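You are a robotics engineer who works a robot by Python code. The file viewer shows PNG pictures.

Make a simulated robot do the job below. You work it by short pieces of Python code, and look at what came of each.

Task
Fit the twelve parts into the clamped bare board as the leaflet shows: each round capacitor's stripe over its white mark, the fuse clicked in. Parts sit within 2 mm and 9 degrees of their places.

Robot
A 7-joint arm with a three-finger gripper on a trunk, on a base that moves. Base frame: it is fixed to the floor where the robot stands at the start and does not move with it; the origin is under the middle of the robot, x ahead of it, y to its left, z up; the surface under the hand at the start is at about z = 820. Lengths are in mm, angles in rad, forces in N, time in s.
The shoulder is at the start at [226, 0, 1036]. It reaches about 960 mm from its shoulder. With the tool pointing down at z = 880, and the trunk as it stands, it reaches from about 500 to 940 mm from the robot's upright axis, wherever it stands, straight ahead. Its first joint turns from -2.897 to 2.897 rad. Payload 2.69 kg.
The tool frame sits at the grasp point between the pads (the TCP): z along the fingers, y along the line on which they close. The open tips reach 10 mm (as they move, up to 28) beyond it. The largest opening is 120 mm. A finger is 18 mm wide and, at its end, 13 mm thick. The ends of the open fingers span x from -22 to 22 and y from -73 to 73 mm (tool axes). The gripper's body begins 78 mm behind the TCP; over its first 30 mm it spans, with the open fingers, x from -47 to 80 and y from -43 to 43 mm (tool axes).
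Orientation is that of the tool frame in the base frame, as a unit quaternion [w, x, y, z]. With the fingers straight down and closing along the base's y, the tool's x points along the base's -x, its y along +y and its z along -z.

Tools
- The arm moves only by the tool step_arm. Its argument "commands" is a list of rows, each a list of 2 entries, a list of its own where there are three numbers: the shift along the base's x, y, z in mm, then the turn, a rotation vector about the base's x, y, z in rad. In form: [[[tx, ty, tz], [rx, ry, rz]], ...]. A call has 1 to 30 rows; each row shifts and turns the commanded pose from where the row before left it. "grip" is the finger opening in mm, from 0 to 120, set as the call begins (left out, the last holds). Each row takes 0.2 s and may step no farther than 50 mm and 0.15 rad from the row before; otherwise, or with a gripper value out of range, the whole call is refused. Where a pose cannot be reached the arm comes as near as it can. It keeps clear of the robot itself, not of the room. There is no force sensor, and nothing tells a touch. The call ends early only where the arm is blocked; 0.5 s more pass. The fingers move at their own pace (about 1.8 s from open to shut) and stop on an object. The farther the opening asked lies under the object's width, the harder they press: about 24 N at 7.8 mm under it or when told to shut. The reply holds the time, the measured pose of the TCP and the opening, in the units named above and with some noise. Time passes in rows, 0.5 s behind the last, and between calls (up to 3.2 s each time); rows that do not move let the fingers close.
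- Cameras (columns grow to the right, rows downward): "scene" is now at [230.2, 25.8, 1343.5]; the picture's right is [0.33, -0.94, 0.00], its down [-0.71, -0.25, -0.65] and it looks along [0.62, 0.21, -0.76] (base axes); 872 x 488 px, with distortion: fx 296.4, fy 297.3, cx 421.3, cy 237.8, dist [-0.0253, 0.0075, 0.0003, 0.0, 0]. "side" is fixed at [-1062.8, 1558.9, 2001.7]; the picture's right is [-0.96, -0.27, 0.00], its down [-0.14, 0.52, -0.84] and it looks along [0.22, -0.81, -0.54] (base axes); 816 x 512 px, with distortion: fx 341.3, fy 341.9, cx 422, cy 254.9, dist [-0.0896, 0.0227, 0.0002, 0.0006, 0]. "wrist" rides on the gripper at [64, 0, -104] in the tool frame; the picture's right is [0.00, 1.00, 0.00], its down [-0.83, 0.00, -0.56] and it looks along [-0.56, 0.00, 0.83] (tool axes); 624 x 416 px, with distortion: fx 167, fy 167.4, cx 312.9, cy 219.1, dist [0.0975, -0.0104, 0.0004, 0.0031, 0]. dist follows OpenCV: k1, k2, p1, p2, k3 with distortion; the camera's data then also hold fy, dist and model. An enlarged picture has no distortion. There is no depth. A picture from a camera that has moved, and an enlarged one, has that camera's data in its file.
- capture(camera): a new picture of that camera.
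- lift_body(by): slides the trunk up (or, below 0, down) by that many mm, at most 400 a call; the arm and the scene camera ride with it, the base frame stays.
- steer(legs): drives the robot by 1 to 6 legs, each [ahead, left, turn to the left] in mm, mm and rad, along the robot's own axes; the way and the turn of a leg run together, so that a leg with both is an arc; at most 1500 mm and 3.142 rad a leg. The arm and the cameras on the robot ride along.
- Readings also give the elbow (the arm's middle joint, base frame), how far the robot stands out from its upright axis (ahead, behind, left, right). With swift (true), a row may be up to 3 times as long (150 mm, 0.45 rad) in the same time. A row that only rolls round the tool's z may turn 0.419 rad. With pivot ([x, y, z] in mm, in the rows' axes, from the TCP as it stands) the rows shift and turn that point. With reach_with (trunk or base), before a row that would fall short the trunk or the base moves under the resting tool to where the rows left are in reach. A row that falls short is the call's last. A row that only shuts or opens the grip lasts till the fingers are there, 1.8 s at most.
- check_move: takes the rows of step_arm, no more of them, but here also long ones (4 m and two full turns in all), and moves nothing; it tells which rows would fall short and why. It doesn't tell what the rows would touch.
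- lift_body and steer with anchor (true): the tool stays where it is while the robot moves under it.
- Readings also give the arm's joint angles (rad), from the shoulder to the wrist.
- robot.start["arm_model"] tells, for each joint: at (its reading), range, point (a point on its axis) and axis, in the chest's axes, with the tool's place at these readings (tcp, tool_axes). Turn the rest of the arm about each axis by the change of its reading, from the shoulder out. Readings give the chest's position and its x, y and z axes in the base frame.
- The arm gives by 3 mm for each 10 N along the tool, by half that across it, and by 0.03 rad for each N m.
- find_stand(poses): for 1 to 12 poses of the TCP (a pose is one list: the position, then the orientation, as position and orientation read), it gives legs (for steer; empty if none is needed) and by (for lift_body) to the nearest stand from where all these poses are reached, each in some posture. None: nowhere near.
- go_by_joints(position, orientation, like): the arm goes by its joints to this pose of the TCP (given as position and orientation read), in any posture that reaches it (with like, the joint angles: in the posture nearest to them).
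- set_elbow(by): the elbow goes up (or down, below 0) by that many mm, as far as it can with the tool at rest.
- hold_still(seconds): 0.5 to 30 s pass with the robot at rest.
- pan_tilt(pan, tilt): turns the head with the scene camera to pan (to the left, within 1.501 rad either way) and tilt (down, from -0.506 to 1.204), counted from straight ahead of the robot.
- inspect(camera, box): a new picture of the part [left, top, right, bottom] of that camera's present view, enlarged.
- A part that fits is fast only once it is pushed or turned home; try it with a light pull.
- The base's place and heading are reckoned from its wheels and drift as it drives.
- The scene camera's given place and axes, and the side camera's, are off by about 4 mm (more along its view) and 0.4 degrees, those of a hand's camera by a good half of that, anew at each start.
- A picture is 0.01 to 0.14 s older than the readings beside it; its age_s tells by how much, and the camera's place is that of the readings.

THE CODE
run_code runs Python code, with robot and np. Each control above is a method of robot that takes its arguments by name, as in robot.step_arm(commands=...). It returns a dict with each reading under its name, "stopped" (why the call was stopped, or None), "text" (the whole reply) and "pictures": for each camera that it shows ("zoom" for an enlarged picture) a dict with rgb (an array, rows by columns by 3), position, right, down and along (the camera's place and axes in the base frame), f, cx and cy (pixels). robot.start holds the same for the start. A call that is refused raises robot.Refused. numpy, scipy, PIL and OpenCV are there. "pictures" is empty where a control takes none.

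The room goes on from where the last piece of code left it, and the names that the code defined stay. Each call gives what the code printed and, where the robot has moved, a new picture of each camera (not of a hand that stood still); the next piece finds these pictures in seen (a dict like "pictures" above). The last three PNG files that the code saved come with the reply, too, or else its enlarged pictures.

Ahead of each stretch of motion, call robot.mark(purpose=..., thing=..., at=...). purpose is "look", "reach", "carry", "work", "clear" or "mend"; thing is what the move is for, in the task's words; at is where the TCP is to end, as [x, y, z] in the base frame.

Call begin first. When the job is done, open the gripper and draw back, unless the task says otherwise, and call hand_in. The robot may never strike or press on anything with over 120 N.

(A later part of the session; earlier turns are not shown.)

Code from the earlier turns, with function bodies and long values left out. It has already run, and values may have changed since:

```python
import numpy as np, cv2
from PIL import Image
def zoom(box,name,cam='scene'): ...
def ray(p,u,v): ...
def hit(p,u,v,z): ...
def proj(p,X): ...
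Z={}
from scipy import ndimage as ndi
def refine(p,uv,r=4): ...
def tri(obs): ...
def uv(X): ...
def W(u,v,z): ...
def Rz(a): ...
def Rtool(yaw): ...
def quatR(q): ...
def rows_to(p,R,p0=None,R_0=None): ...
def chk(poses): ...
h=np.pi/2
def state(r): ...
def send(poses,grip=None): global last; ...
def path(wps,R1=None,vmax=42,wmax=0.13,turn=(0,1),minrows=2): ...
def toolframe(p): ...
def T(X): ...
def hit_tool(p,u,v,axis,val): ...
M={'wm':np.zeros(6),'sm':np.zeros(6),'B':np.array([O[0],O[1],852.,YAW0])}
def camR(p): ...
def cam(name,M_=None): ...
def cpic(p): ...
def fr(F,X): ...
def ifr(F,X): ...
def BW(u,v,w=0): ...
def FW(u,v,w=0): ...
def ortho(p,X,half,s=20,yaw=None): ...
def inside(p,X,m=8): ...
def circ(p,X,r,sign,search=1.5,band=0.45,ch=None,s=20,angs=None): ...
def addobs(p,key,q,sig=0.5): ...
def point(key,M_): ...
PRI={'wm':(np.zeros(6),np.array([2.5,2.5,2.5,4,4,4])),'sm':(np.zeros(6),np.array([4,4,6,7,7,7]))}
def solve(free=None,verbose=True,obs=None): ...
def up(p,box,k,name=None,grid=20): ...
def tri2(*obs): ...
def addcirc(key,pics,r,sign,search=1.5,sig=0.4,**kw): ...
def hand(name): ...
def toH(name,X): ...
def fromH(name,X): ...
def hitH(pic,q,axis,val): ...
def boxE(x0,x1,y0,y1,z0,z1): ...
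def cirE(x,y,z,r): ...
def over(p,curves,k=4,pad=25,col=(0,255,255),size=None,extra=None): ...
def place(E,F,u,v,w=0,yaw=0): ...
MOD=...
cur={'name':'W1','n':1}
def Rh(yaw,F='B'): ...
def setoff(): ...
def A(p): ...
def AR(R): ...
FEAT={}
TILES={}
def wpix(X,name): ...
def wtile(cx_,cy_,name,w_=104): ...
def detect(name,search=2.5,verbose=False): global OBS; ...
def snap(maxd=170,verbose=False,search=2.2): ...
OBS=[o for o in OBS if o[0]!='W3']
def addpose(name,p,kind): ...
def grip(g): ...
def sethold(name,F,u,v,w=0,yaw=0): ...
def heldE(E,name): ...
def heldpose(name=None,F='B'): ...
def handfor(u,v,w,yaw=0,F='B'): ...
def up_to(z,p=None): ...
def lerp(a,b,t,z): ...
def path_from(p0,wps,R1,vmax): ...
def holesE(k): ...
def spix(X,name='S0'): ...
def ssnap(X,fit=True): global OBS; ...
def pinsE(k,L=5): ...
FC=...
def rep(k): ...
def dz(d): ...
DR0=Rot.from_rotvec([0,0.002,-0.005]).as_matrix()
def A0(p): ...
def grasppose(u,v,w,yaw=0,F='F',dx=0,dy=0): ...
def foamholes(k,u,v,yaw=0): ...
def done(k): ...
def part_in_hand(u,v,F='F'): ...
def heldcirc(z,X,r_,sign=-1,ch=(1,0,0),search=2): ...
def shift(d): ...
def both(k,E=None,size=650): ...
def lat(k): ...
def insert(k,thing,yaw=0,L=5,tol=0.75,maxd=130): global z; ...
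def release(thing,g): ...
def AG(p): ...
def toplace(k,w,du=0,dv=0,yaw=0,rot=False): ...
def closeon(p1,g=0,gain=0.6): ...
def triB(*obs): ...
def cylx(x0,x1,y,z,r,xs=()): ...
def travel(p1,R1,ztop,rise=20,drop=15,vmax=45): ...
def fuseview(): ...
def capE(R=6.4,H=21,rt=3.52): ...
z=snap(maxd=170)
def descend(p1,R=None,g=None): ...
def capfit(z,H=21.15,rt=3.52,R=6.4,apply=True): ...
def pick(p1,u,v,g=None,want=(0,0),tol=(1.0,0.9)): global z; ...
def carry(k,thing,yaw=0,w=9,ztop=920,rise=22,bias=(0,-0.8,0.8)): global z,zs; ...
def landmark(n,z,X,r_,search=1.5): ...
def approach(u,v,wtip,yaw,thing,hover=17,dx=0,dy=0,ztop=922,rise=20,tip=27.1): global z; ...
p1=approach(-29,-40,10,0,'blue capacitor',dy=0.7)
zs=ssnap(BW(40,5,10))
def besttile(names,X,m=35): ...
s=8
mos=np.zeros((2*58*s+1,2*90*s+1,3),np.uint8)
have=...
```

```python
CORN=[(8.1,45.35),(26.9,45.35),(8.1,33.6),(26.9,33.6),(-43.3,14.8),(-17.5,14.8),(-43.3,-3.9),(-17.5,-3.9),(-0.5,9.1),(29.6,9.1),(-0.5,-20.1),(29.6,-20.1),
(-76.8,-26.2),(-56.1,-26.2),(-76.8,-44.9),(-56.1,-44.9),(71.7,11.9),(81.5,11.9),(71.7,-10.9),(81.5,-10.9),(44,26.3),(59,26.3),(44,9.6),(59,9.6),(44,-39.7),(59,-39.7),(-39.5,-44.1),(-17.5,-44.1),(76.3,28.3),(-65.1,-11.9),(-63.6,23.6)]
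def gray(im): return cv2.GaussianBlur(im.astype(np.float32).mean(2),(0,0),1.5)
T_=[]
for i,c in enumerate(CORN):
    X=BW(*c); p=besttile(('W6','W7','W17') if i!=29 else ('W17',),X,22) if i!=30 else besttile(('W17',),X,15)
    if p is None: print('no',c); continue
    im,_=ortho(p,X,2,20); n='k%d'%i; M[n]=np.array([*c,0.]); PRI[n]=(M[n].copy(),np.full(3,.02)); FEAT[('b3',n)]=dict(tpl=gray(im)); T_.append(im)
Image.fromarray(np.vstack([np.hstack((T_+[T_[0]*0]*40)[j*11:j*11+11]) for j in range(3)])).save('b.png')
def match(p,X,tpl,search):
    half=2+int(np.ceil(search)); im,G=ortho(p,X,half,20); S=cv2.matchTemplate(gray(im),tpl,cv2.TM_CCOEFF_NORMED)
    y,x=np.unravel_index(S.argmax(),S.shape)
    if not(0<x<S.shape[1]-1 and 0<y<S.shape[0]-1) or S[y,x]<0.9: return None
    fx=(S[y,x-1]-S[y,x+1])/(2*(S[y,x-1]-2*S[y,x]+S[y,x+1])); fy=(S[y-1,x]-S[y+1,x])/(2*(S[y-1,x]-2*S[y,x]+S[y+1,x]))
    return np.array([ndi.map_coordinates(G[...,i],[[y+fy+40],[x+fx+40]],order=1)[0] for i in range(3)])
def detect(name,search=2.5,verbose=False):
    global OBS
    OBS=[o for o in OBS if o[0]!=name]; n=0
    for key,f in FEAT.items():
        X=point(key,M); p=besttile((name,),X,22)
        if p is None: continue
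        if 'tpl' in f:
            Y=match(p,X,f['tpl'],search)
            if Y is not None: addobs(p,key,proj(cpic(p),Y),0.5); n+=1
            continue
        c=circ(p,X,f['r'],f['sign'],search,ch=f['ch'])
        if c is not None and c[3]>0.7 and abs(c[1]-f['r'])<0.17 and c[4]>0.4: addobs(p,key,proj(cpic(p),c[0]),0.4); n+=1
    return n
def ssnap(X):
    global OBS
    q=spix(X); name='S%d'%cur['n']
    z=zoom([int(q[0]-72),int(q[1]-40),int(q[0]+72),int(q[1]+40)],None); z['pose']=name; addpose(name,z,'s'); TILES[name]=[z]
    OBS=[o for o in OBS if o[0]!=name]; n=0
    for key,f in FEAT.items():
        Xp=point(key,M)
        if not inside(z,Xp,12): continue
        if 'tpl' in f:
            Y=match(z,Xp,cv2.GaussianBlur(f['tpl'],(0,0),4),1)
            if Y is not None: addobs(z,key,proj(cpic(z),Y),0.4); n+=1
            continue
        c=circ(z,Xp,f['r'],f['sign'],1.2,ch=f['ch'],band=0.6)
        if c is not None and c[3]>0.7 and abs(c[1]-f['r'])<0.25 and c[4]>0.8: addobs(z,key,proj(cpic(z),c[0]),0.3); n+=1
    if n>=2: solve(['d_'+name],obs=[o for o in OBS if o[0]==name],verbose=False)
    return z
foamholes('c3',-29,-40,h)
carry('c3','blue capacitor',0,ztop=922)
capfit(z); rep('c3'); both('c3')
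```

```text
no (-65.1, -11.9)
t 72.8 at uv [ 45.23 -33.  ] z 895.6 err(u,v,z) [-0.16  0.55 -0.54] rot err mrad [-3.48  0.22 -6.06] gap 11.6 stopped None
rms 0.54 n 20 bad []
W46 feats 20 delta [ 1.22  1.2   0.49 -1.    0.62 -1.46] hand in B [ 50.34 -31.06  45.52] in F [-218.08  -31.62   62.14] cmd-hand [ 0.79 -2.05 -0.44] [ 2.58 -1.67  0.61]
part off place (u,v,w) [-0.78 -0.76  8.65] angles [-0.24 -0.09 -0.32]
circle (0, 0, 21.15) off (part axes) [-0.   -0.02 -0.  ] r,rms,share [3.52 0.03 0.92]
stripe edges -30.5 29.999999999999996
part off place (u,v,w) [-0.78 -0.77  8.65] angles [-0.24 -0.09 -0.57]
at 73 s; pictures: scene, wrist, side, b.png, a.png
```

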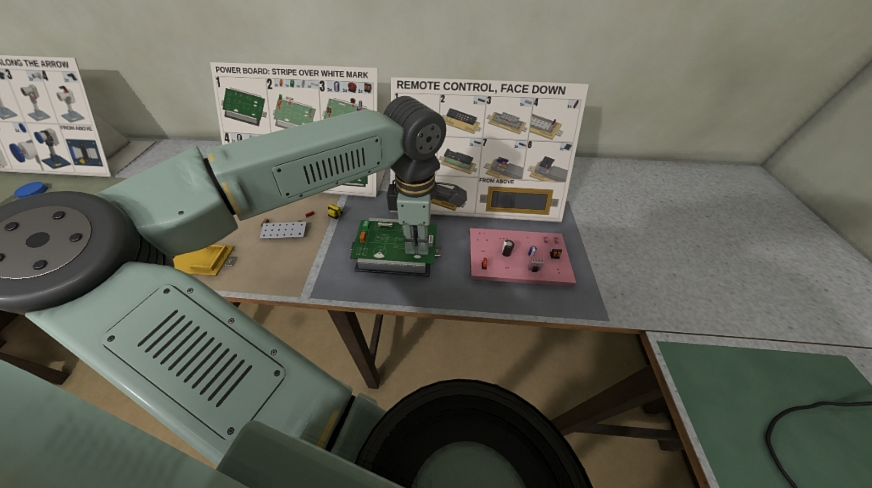

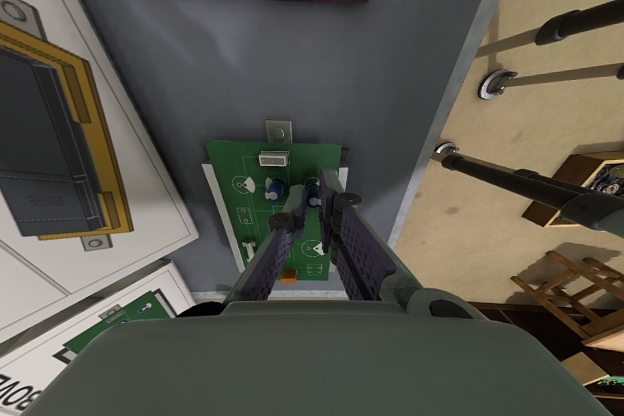

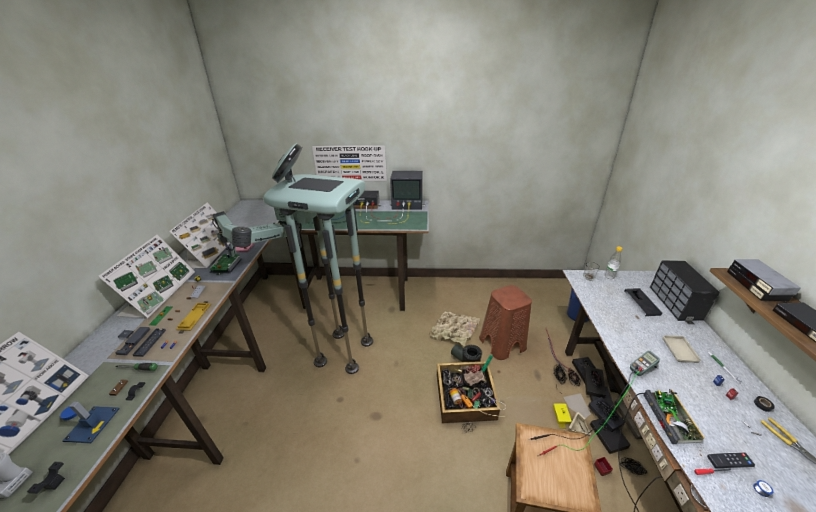

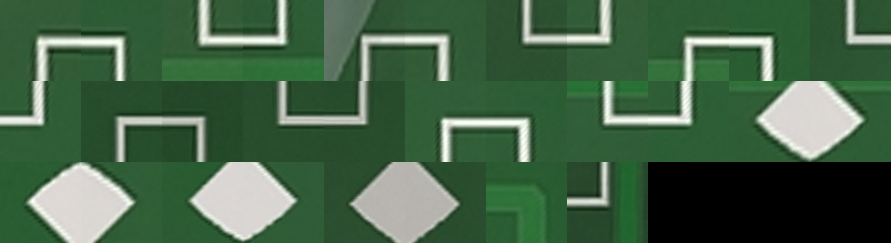

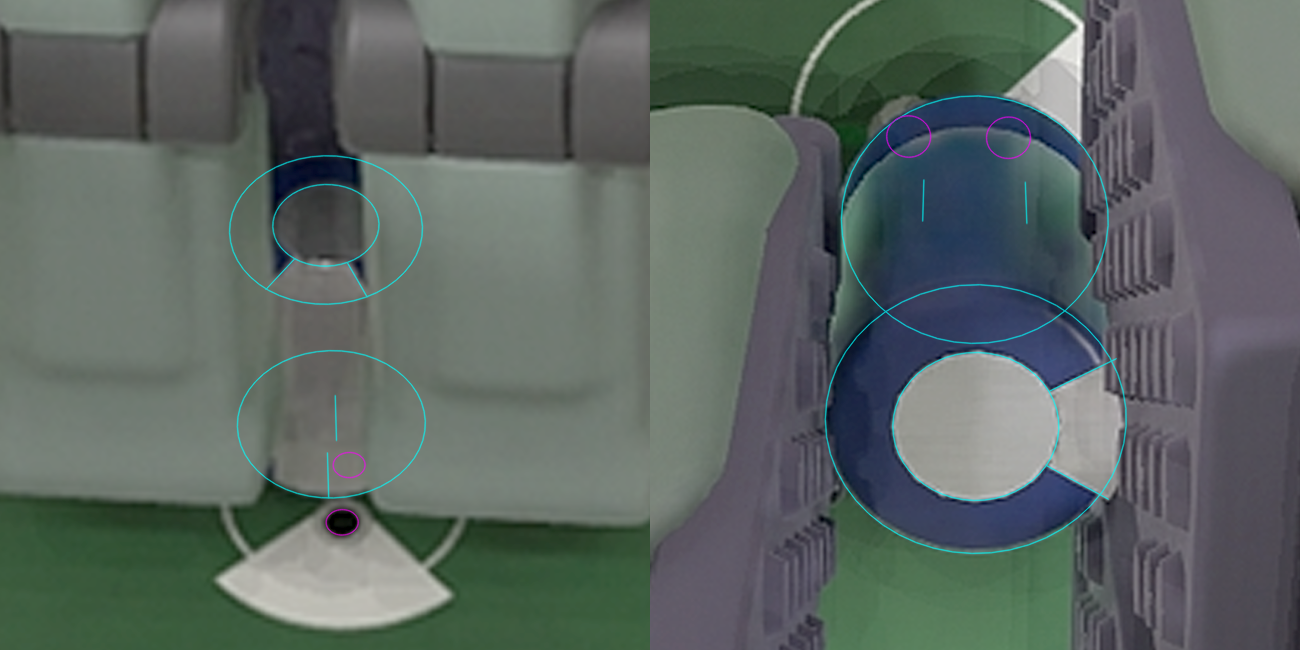

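```python
GAIN=0.8
insert('c3','blue capacitor',0,maxd=170,tol=0.95)
capfit(z,apply=False); zs=ssnap(BW(0,5,10)); both('c3')
```

```text
t 73.3 at uv [ 45.21 -32.69] z 893.1 err(u,v,z) [-0.8   0.25 -0.59] rot err mrad [-5.08  1.43 -6.06] gap 11.6 stopped None
rms 0.54 n 21 bad []
W47 feats 21 delta [ 0.74  1.05  1.14 -1.69  0.79  1.5 ] hand in B [ 51.32 -31.01  43.4 ] in F [-217.11  -31.57   60.01] cmd-hand [ 1.25 -1.56 -0.77] [ 2.47 -1.85  0.88]
part off place (u,v,w) [ 0.19 -0.73  6.52] angles [-0.25 -0.08 -0.59]
t 74.3 at uv [ 44.82 -32.59] z 887.6 err(u,v,z) [-1.03 -0.23  2.43] rot err mrad [-3.48  0.22 -6.06] gap 11.6 stopped None
rms 0.57 n 19 bad []
W48 feats 19 delta [ 0.61  0.71  0.67  1.17  0.8  -0.3 ] hand in B [ 51.44 -30.22  36.56] in F [-216.99  -30.78   53.17] cmd-hand [ 0.98 -1.36 -2.45] [ 1.73 -1.67  0.82]
part off place (u,v,w) [ 0.28  0.08 -0.32] angles [-0.23 -0.04 -0.58]
circle (0, 0, 21.15) off (part axes) [-0.   -0.01 -0.  ] r,rms,share [3.52 0.03 0.92]
stripe edges -29.999999999999996 29.999999999999996
at 74 s; pictures: scene, wrist, side, a.png
```

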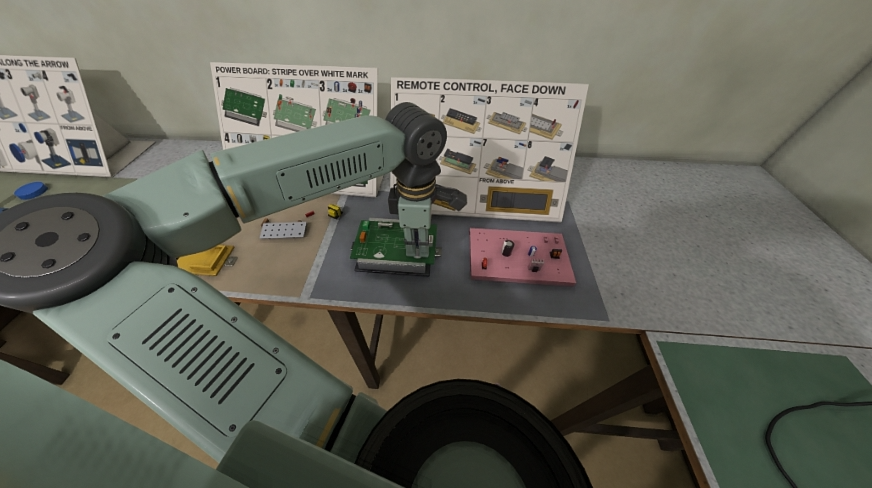

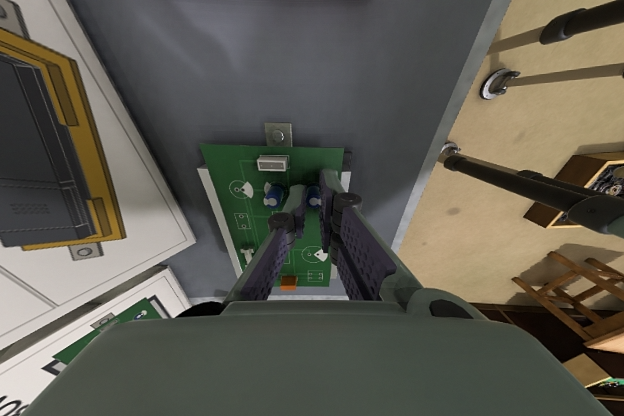

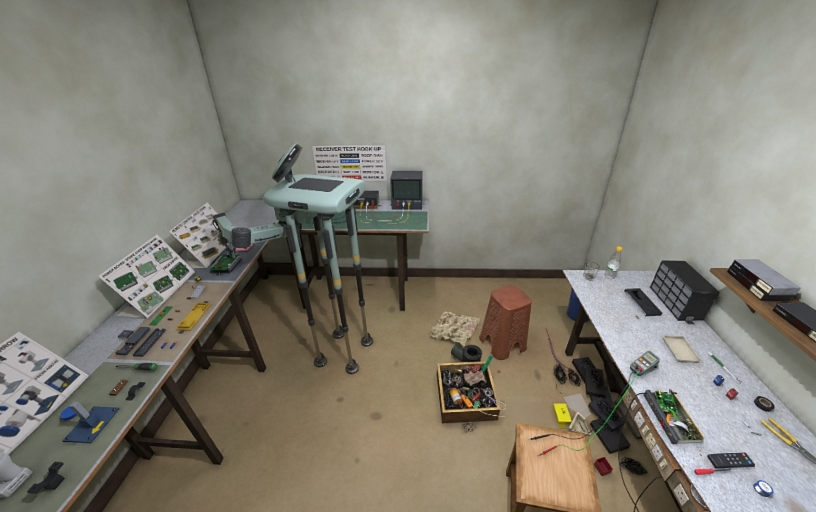

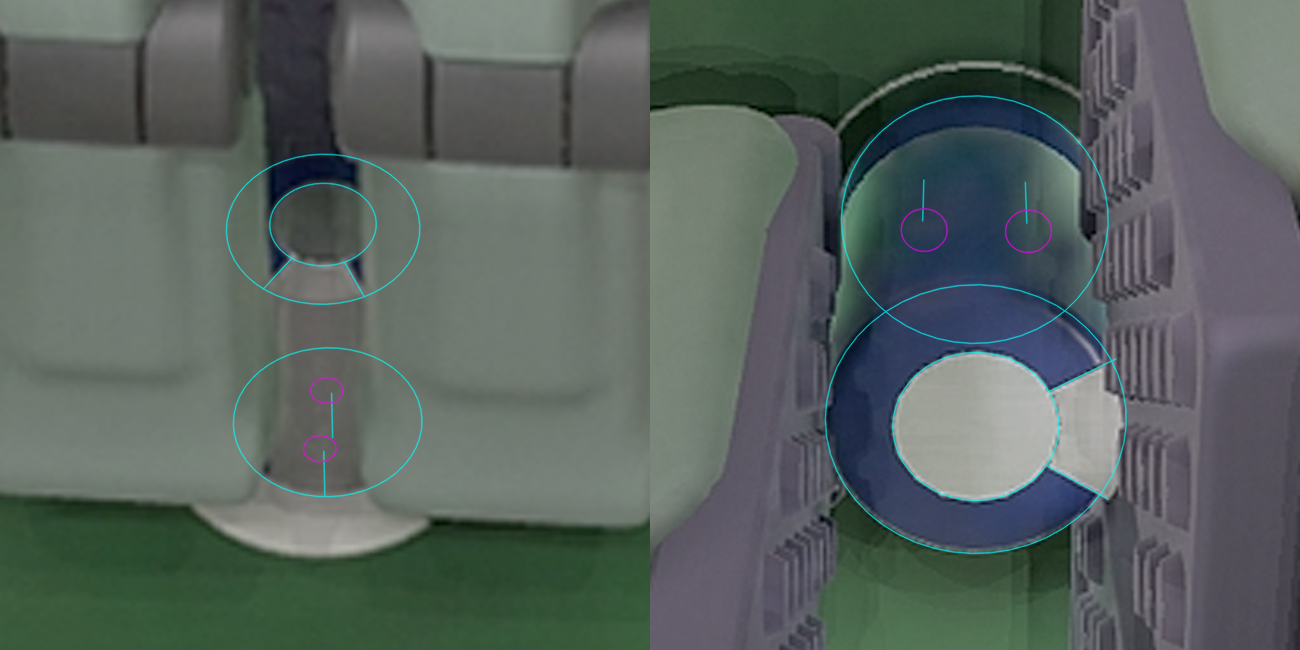

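```python
done('c3')
release('blue capacitor',18)
p1=approach(26,0,10,0,'blue capacitor',dy=0.7,ztop=924)
zs=ssnap(BW(40,5,10))
Z['sk49']=wtile(*wpix(FW(26,-40,15),cur['name']),cur['name']); Z['ch49']=wtile(*wpix(FW(76,0,10),cur['name']),cur['name'])
FEAT.pop(('f3','cb'))
d=(toH(cur['name'],FW(26,0))-FC)[:2]
if np.linalg.norm(d-[0,.7])<2.8:
    pick(p1,26,0,22,(0,0.7))
    sethold(cur['name'],M['F'],26,0,0,0); capfit(z)
    Image.fromarray(over(z,heldE(MOD['c1'],cur['name']),size=650,pad=50)).save('a.png')
Image.fromarray(np.hstack([Z['sk49']['rgb'],Z['ch49']['rgb']])).save('b.png')
```

```text
t 74.9 at uv [ 45.4  -33.15] z 886.1 err(u,v,z) [-0.45 -0.79 -0.07] rot err mrad [-3.48  0.22 -6.06] gap 17.9 stopped None
t 78.6 at uv [288.54   0.11] z 886.2 err(u,v,z) [-0.4   1.5  -0.75] rot err mrad [ 1.23  4.2  -1.39] gap 17.9 stopped None
rms 0.25 n 14 bad []
W49 feats 14 delta [ 1.36 -0.71 -0.06 -0.95 -0.25  0.6 ] hand in B [295.37   2.56  35.9 ] in F [26.93  2.1  52.51] cmd-hand [-1.62 -1.25 -0.01] [-0.88 -3.19 -3.04]
slot in hand axes, from finger centre [ 1.48  0.37 52.52]
t 79.7 at uv [287.04  -2.91] z 870.7 err(u,v,z) [-2.08 -0.14 -0.83] rot err mrad [-0.75  3.95  0.6 ] gap 21.5 stopped None
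rms 0.25 n 13 bad []
W50 feats 13 delta [-0.14  0.16  0.78 -0.62 -1.4   0.53] hand in B [294.35  -0.06  20.66] in F [25.91 -0.52 37.28] cmd-hand [-0.13 -2.09 -0.19] [-0.58 -3.3  -3.29]
slot in hand axes, from finger centre [-1.07 -0.61 37.27]
t 80.3 at uv [289.06  -1.88] z 869.7 err(u,v,z) [-1.05  0.18 -1.83] rot err mrad [-0.75  3.95  0.6 ] gap 21.5 stopped None
t 81.1 at uv [289.16  -1.91] z 869.8 err(u,v,z) [-0.95  0.15 -1.73] rot err mrad [-0.75  3.95  0.6 ] gap 11.5 stopped None
rms 0.31 n 14 bad []
W51 feats 14 delta [-0.56 -0.78  0.7  -0.07  0.73 -0.06] hand in B [295.92   0.72  20.73] in F [27.48  0.26 37.34] cmd-hand [-0.34 -1.54 -0.26] [-0.49 -2.87 -3.19]
slot in hand axes, from finger centre [-0.28  0.98 37.35]
held [ 0.09  1.42 37.35] [-179.74    0.1   -90.1 ]
circle (0, 0, 21.15) off (part axes) [ 0.3  -0.26  0.  ] r,rms,share [3.52 0.03 0.9 ]
stripe edges -36.0 24.5
at 81 s; pictures: scene, wrist, side, a.png, b.png
```

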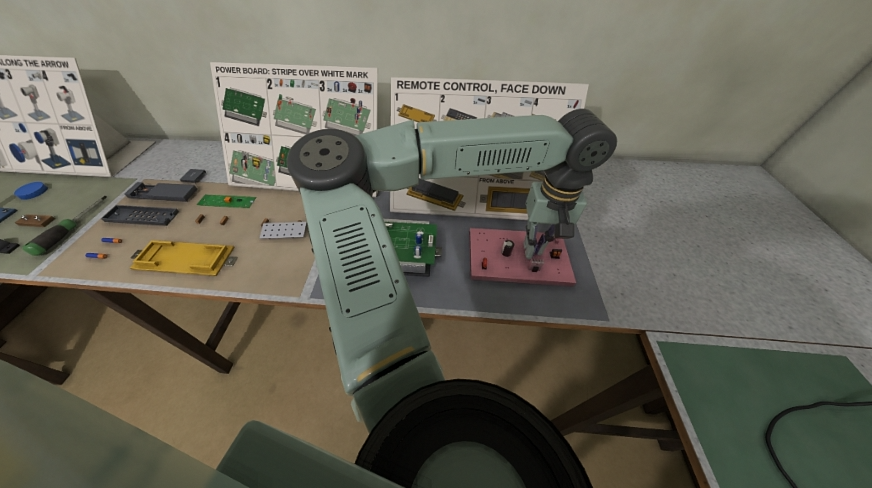

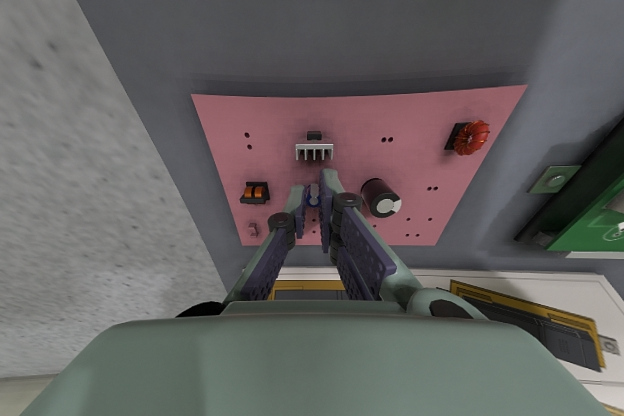

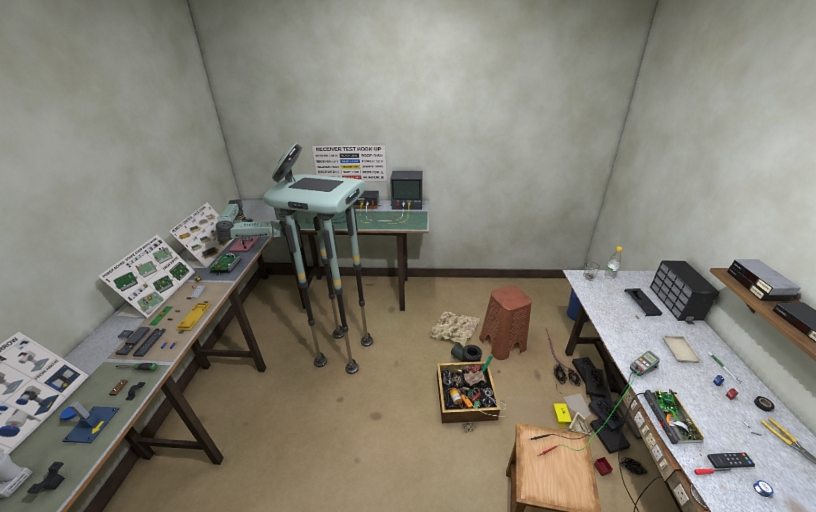

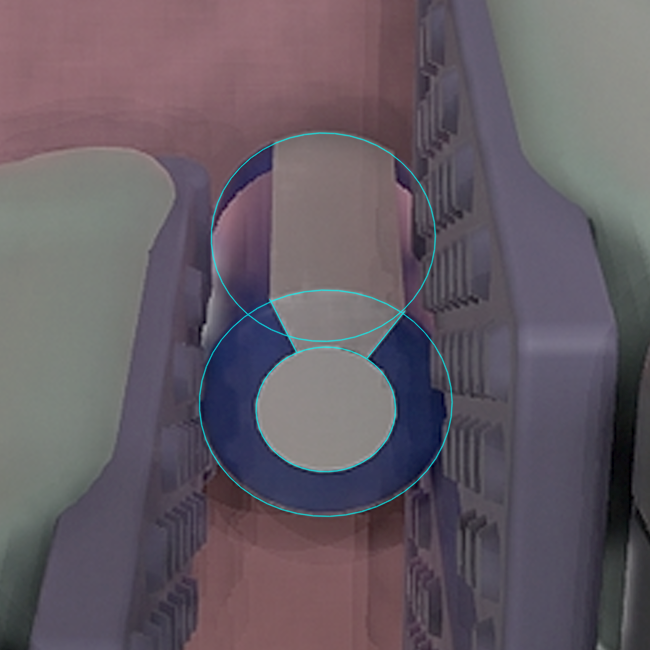

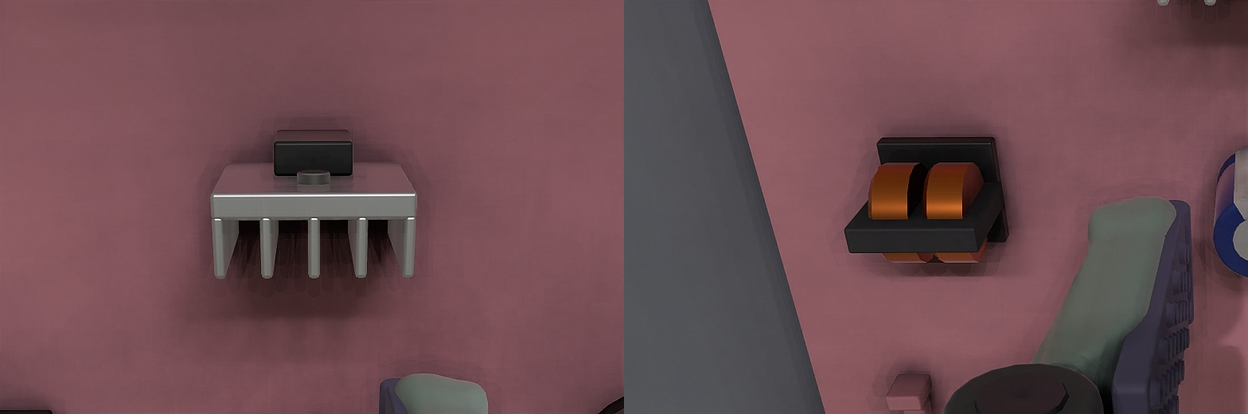

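```python
landmark('bc3',zs,(51.5,-31.5,21.1),3.55)
foamholes('c1',26,0,0)
carry('c1','blue capacitor',0,ztop=926,rise=26,bias=(0,-1.2,0.8))
capfit(z); rep('c1'); both('c1')
```

```text
bc3 [ 51.89 -31.48  21.1 ] off [0.39 0.02 0.  ] [3.57 0.05 0.82]
t 84.1 at uv [46.97 31.72] z 895.6 err(u,v,z) [-0.09 -0.23 -1.  ] rot err mrad [-4.08  4.58 -3.29] gap 11.5 stopped None
rms 0.64 n 46 bad [('W52', ('b3', 'bc3'), np.float64(2.7))]
W52 feats 46 delta [-0.4  -0.09 -0.77 -1.24  1.14 -0.09] hand in B [53.72 34.38 45.83] in F [-214.74   33.83   62.44] cmd-hand [ 0.46 -0.56 -0.29] [ 1.34 -2.84 -0.56]
part off place (u,v,w) [ 1.08 -0.94  8.49] angles [-0.29 -0.01 -0.25]
circle (0, 0, 21.15) off (part axes) [ 0.05 -0.02 -0.  ] r,rms,share [3.53 0.03 0.9 ]
stripe edges -30.5 29.999999999999996
part off place (u,v,w) [ 1.13 -0.96  8.49] angles [-0.29 -0.01 -0.5 ]
at 84 s; pictures: scene, wrist, side, a.png
```

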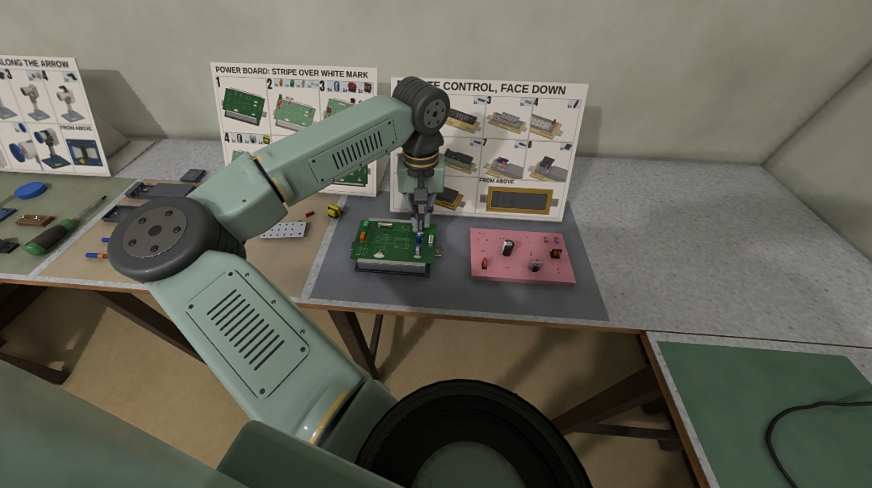

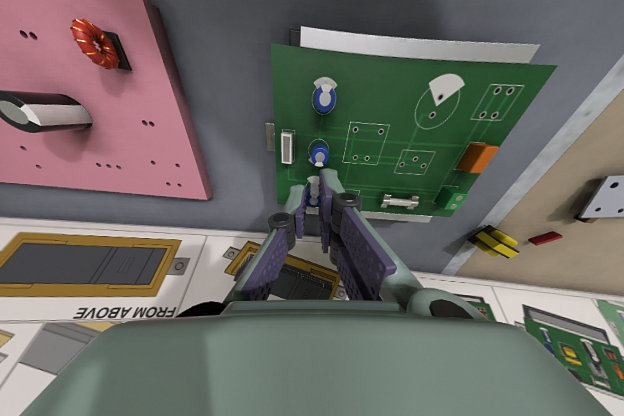

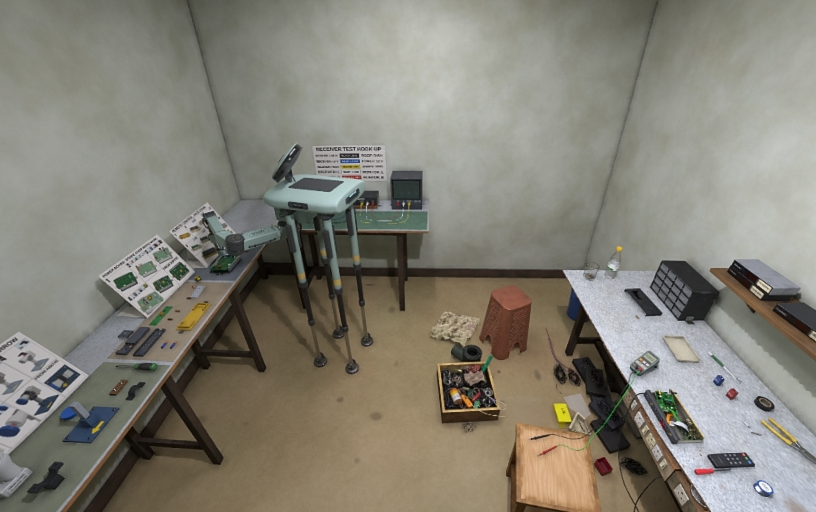

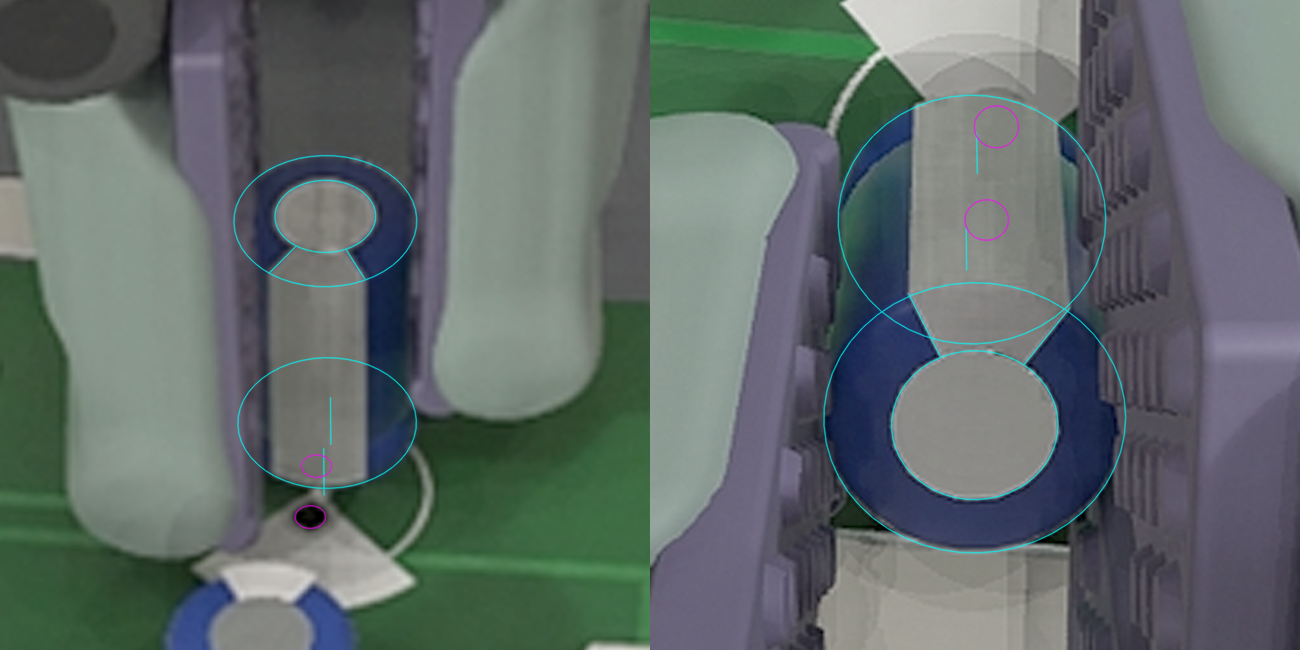

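```python
FEAT.pop(('b3','bc2'));FEAT.pop(('b3','bc3')); detect(cur['name'],0.7); solve(['d_'+cur['name']],obs=[o for o in OBS if o[0]==cur['name']]); setoff()
def landmark2(n,X,r_,pics,search=1.5):
    ob=[]
    for p in pics:
        if p is None: continue
        c=circ(p,BW(*X),r_,-1,search,ch=(1,0,0))
        if c is not None and c[3]>0.7: ob.append((cpic(p),proj(cpic(p),c[0])))
    if len(ob)<2: print(n,'not seen',len(ob)); return
    Y,e=tri(ob); M[n]=ifr(M['B'],Y); PRI[n]=(M[n].copy(),np.array([.05,.05,.1])); FEAT[('b3',n)]=dict(r=r_,sign=-1,ch=(1,0,0)); print(n,M[n],'off',M[n]-X,np.round(e,2))
for n,X,r_ in [('bc2',(51.5,1.5,21),3.53),('bc3',(51.5,-31.5,21),3.53),('bt0',(-70.5,36.5,15.2),2.35),('bt1',(-70.5,28.5,15.2),2.35)]:
    landmark2(n,X,r_,[zs,besttile((cur['name'],),BW(*X),25)]+([besttile(('W30','W31'),BW(*X),20)] if n[1]=='t' else [besttile(('W47',),BW(*X),25)] if n=='bc2' else []))
Z['tor52']=wtile(100,45,cur['name']); Z['tr52']=wtile(495,240,cur['name'])
GAIN=0.7
insert('c1','blue capacitor',0,maxd=150,tol=0.95)
capfit(z,apply=False); zs=ssnap(BW(0,5,10)); both('c1')
```

```text
rms 0.37 n 44 bad []
bc2 [51.    1.93 20.95] off [-0.5   0.43 -0.05] [0.02 0.01 0.02]
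bc3 [ 51.88 -31.32  20.89] off [ 0.38  0.18 -0.11] [0.02 0.02]
bt0 not seen 1
bt1 not seen 1
t 84.7 at uv [45.74 32.14] z 894.3 err(u,v,z) [-0.53 -0.46 -0.04] rot err mrad [-1.77  2.96 -5.27] gap 11.5 stopped None
rms 0.32 n 43 bad []
W53 feats 43 delta [-0.48 -0.71 -0.43  0.13  0.89 -0.62] hand in B [52.43 35.47 43.03] in F [-216.03   34.91   59.64] cmd-hand [ 0.17 -1.15  0.25] [ 2.04 -3.7  -0.29]
part off place (u,v,w) [-0.14  0.09  5.69] angles [-0.35 -0.03 -0.52]
t 85.7 at uv [45.13 32.19] z 887.4 err(u,v,z) [-1.23 -0.34  0.75] rot err mrad [-1.77  2.96 -5.27] gap 11.5 stopped None
rms 0.26 n 43 bad []
W54 feats 43 delta [ 0.62  0.25 -0.72 -1.63 -1.08 -1.81] hand in B [52.44 35.47 37.05] in F [-216.01   34.91   53.66] cmd-hand [ 0.13 -1.25 -1.46] [ 1.71 -3.05 -0.31]
part off place (u,v,w) [-0.13  0.12 -0.29] angles [-0.3  -0.02 -0.52]
circle (0, 0, 21.15) off (part axes) [ 0.   -0.01 -0.  ] r,rms,share [3.52 0.03 0.89]
stripe edges -30.25 30.25
at 86 s; pictures: scene, wrist, side, a.png
```

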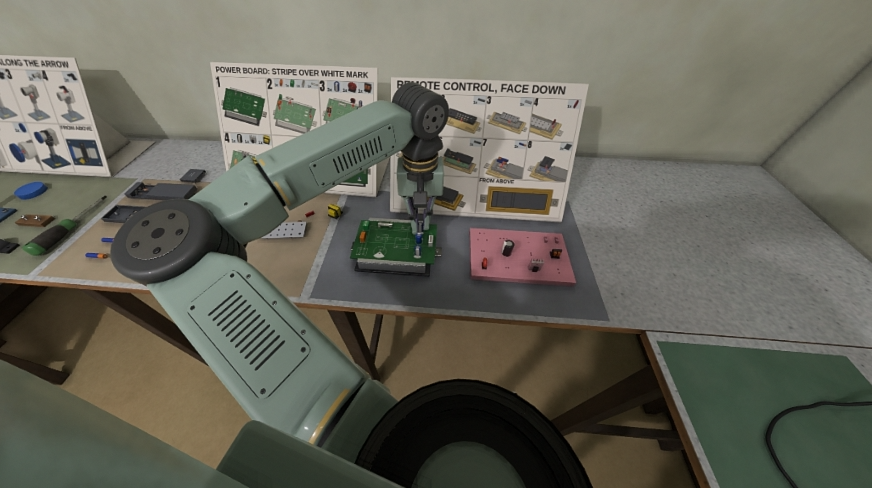

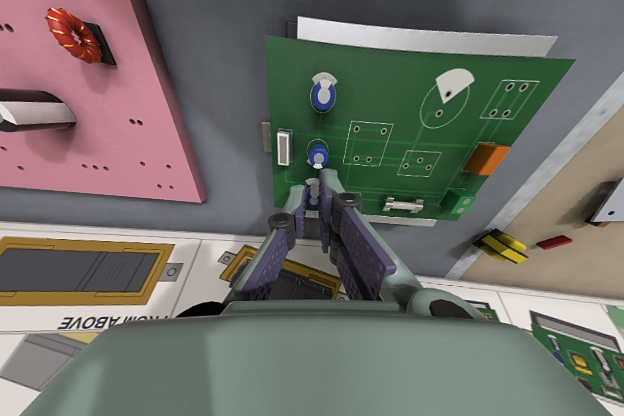

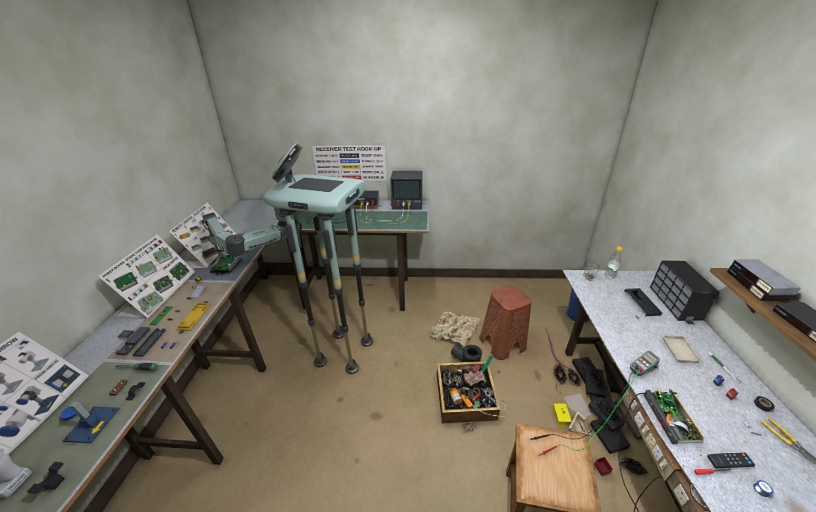

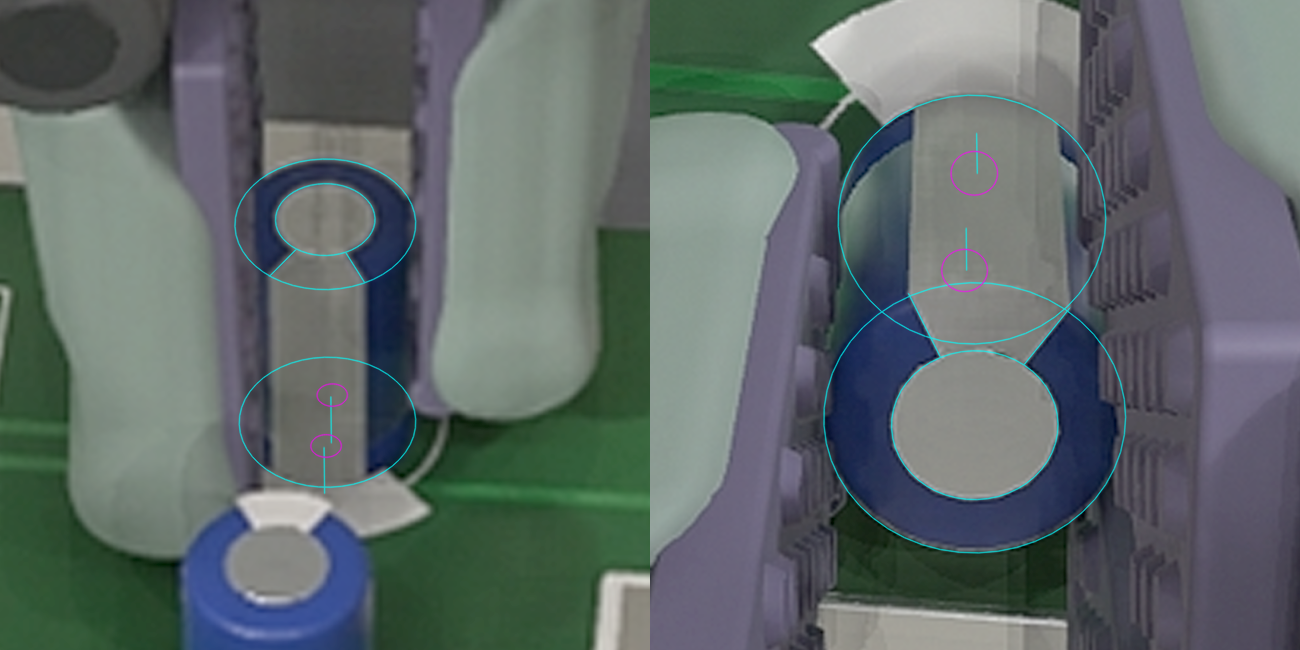

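```python
done('c1')
def ringE(y,zc,R): t=np.linspace(0,2*np.pi,49); return [np.stack([R*np.cos(t),y+0*t,zc+R*np.sin(t)],1)]
MOD['tor']=boxE(-8.5,8.5,-5,5,0,2)+ringE(0,12,10.3)+ringE(3.5,12,6.8)+ringE(-3.5,12,6.8)
MOD['choke']=boxE(-9.5,9.5,-8.5,8.5,0,2)+boxE(-9.5,9.5,-2.5,2.5,2,20)+cylx(-7.5,7.5,0,11,7.5,(-1,1))
MOD['sink']=boxE(-12,12,-3,0,0,30)+boxE(-12,12,0,7.5,30,30)[:1]+boxE(-5,5,-7.5,-3,2,16)
for nm in ('W21','W36','W49','W52'): solve(['d_'+nm],obs=[o for o in OBS if o[0]==nm],verbose=False)
def multi(E,ks,size=430): return np.hstack([over(Z[k],E,size=size,pad=10) for k in ks])
Image.fromarray(np.vstack([multi(place(MOD['tor'],M['F'],-77,-40,0,h),('w1_c','tor36','tor52')),multi(place(MOD['choke'],M['F'],76,0),('w1_e','ch49','s1_g')),multi(place(MOD['sink'],M['F'],26,-40),('sk49','sk21','s1_g'))])).save('a.png')
```

```text
at 86 s; pictures: a.png
```

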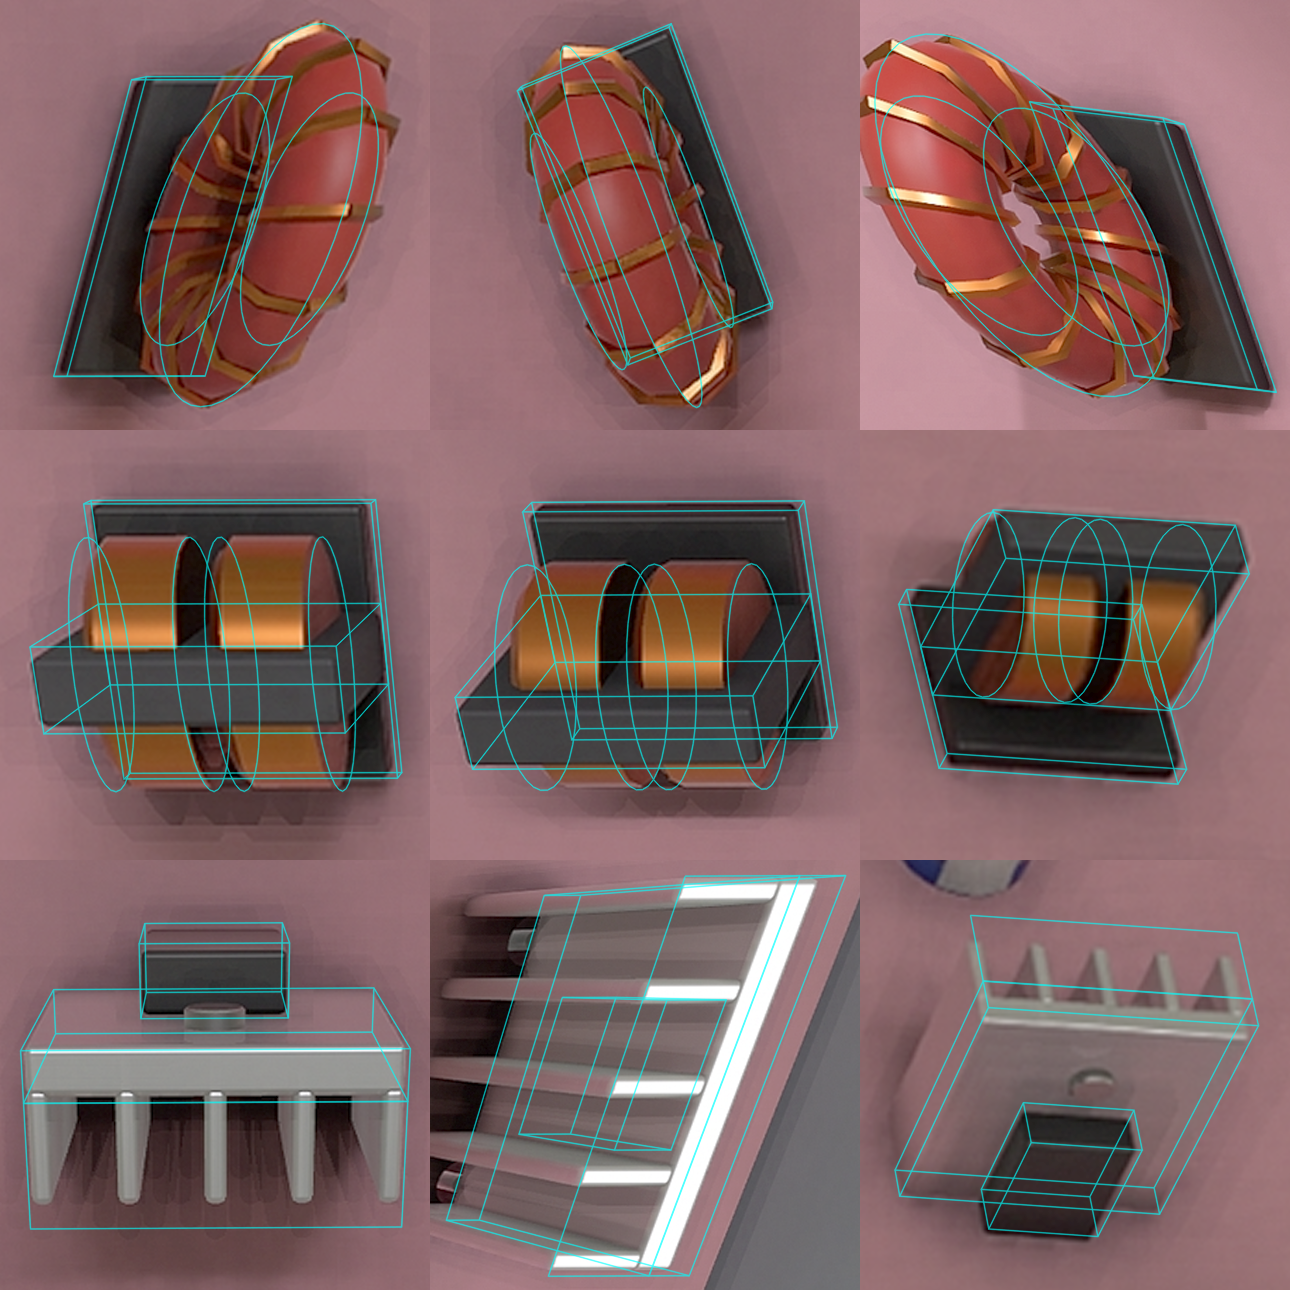

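```python
MOD['choke']=boxE(-9.5,9.5,-8.5,8.5,0,2)+boxE(-9.5,9.5,-2.5,2.5,2,20)+cylx(-6.5,6.5,0,11,7.5,(-1,1))
release('blue capacitor',20)
p1=approach(-77,-40,4.8,0,'ring coil',hover=22,ztop=920)
zs=ssnap(BW(40,5,10)); landmark('bc1',zs,(51.5,34.5,20.75),3.55); M['bc1']+= [0,0.05,0.1]
Image.fromarray(np.hstack([over(z,place(MOD['tor'],M['F'],-77,-40,0,h),size=600,pad=40),over(zs,sum([place(MOD[k],M['B'],*M['g_'+k],0,y) for k,y in(('c1',0),('c2',np.pi),('c3',0),('conn',0))],[]),size=600,pad=20)])).save('a.png')
```

```text
t 86.4 at uv [45.2  32.07] z 887.3 err(u,v,z) [-1.16 -0.47 -0.35] rot err mrad [-1.77  2.96 -5.27] gap 20.2 stopped None
t 88.6 at uv [184.71 -40.  ] z 887.4 err(u,v,z) [-0.62  1.63  0.65] rot err mrad [-2.74  3.71 -3.37] gap 20.2 stopped None
rms 0.49 n 32 bad []
W55 feats 32 delta [-0.04 -0.06  0.32 -0.65 -1.11  1.64] hand in B [191.19 -38.36  36.33] in F [-77.23 -38.86  52.94] cmd-hand [-0.58 -1.45 -0.64] [ 0.31 -1.32 -2.24]
slot in hand axes, from finger centre [ 0.6  -0.71 52.95]
bc1 [51.34 34.71 20.75] off [-0.16  0.21 -0.  ] [3.58 0.04 0.83]
at 89 s; pictures: scene, wrist, side, a.png
```

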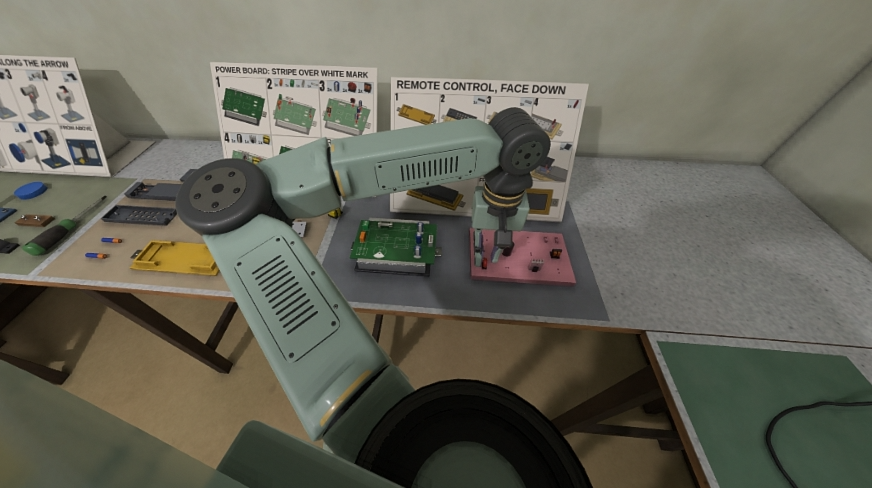

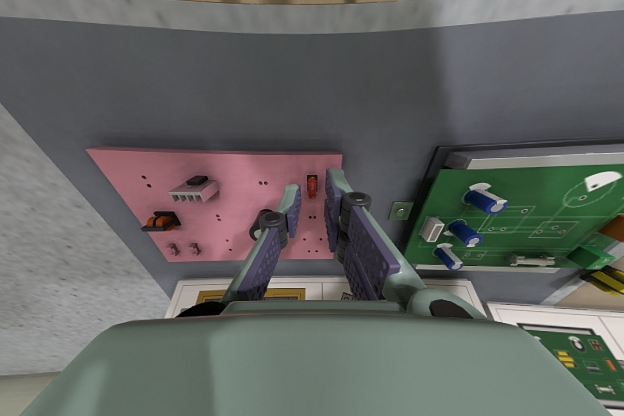

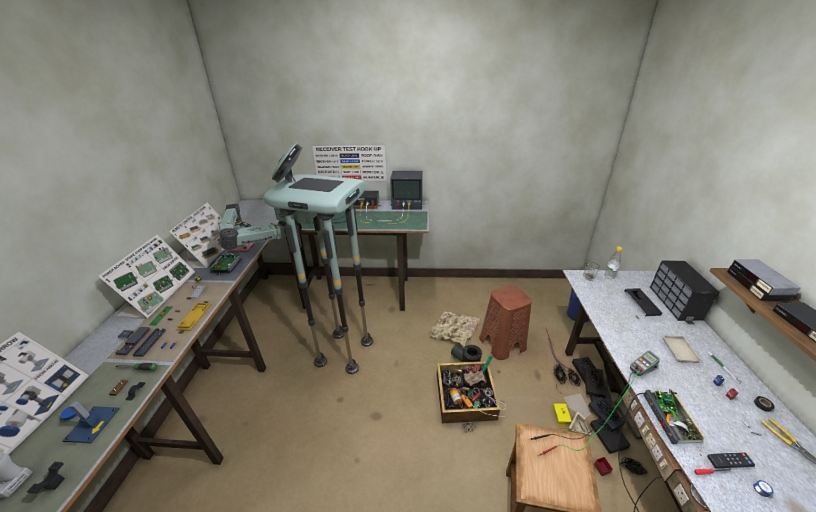

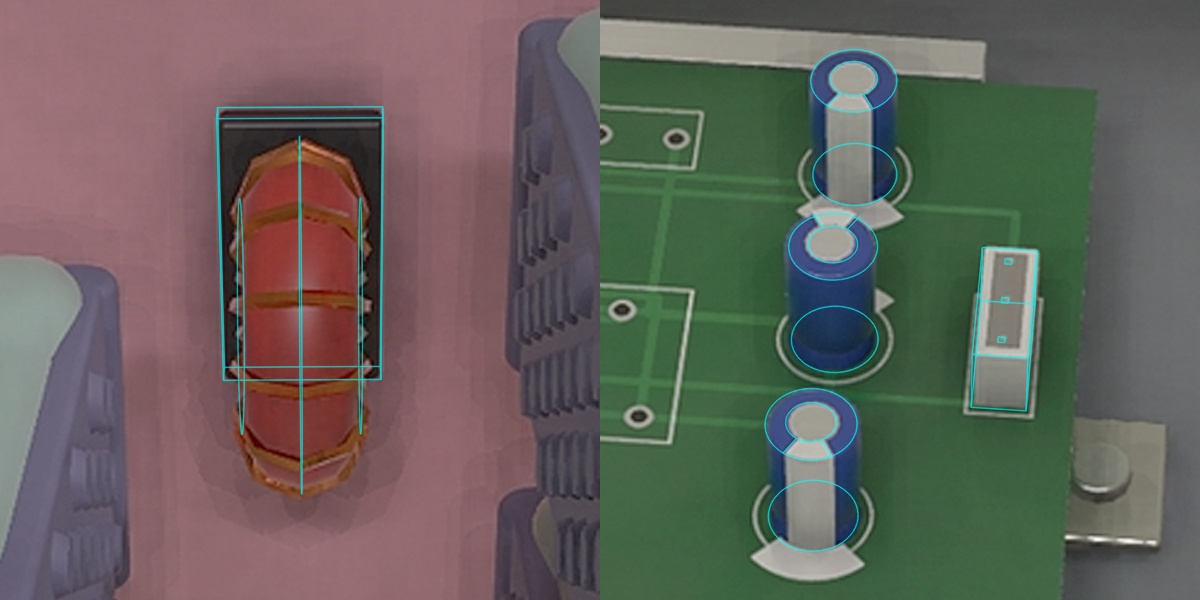

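```python
GAIN=0.6
pick(p1,-77,-40,None,(0,0),tol=(1.2,1.0))
sethold(cur['name'],M['F'],-77,-40,0,h)
Image.fromarray(over(z,heldE(MOD['tor'],cur['name']),size=750,pad=30)).save('a.png')
```

```text
t 89.7 at uv [184.48 -41.29] z 865.7 err(u,v,z) [-1.26  0.81 -0.  ] rot err mrad [-2.74  3.71 -3.37] gap 20.2 stopped None
rms 0.63 n 32 bad []
W56 feats 32 delta [-0.3  -1.53 -0.44 -0.37  0.49 -0.04] hand in B [191.49 -38.65  14.05] in F [-76.93 -39.15  30.66] cmd-hand [-0.72 -1.6   0.59] [ 1.06 -1.22 -1.91]
slot in hand axes, from finger centre [ 0.38 -0.37 30.67]
t 90.5 at uv [184.58 -41.31] z 865.7 err(u,v,z) [-1.16  0.78 -0.  ] rot err mrad [-2.74  3.71 -3.37] gap 7.9 stopped None
rms 0.63 n 31 bad []
W57 feats 31 delta [-0.33 -1.51 -0.52 -0.45  0.49 -0.04] hand in B [191.53 -38.67  14.03] in F [-76.89 -39.17  30.64] cmd-hand [-0.71 -1.56  0.61] [ 1.09 -1.13 -1.91]
slot in hand axes, from finger centre [ 0.36 -0.33 30.65]
held [ 0.73  0.11 30.65] [-179.99    0.19  179.82]
at 91 s; pictures: scene, wrist, side, a.png
```

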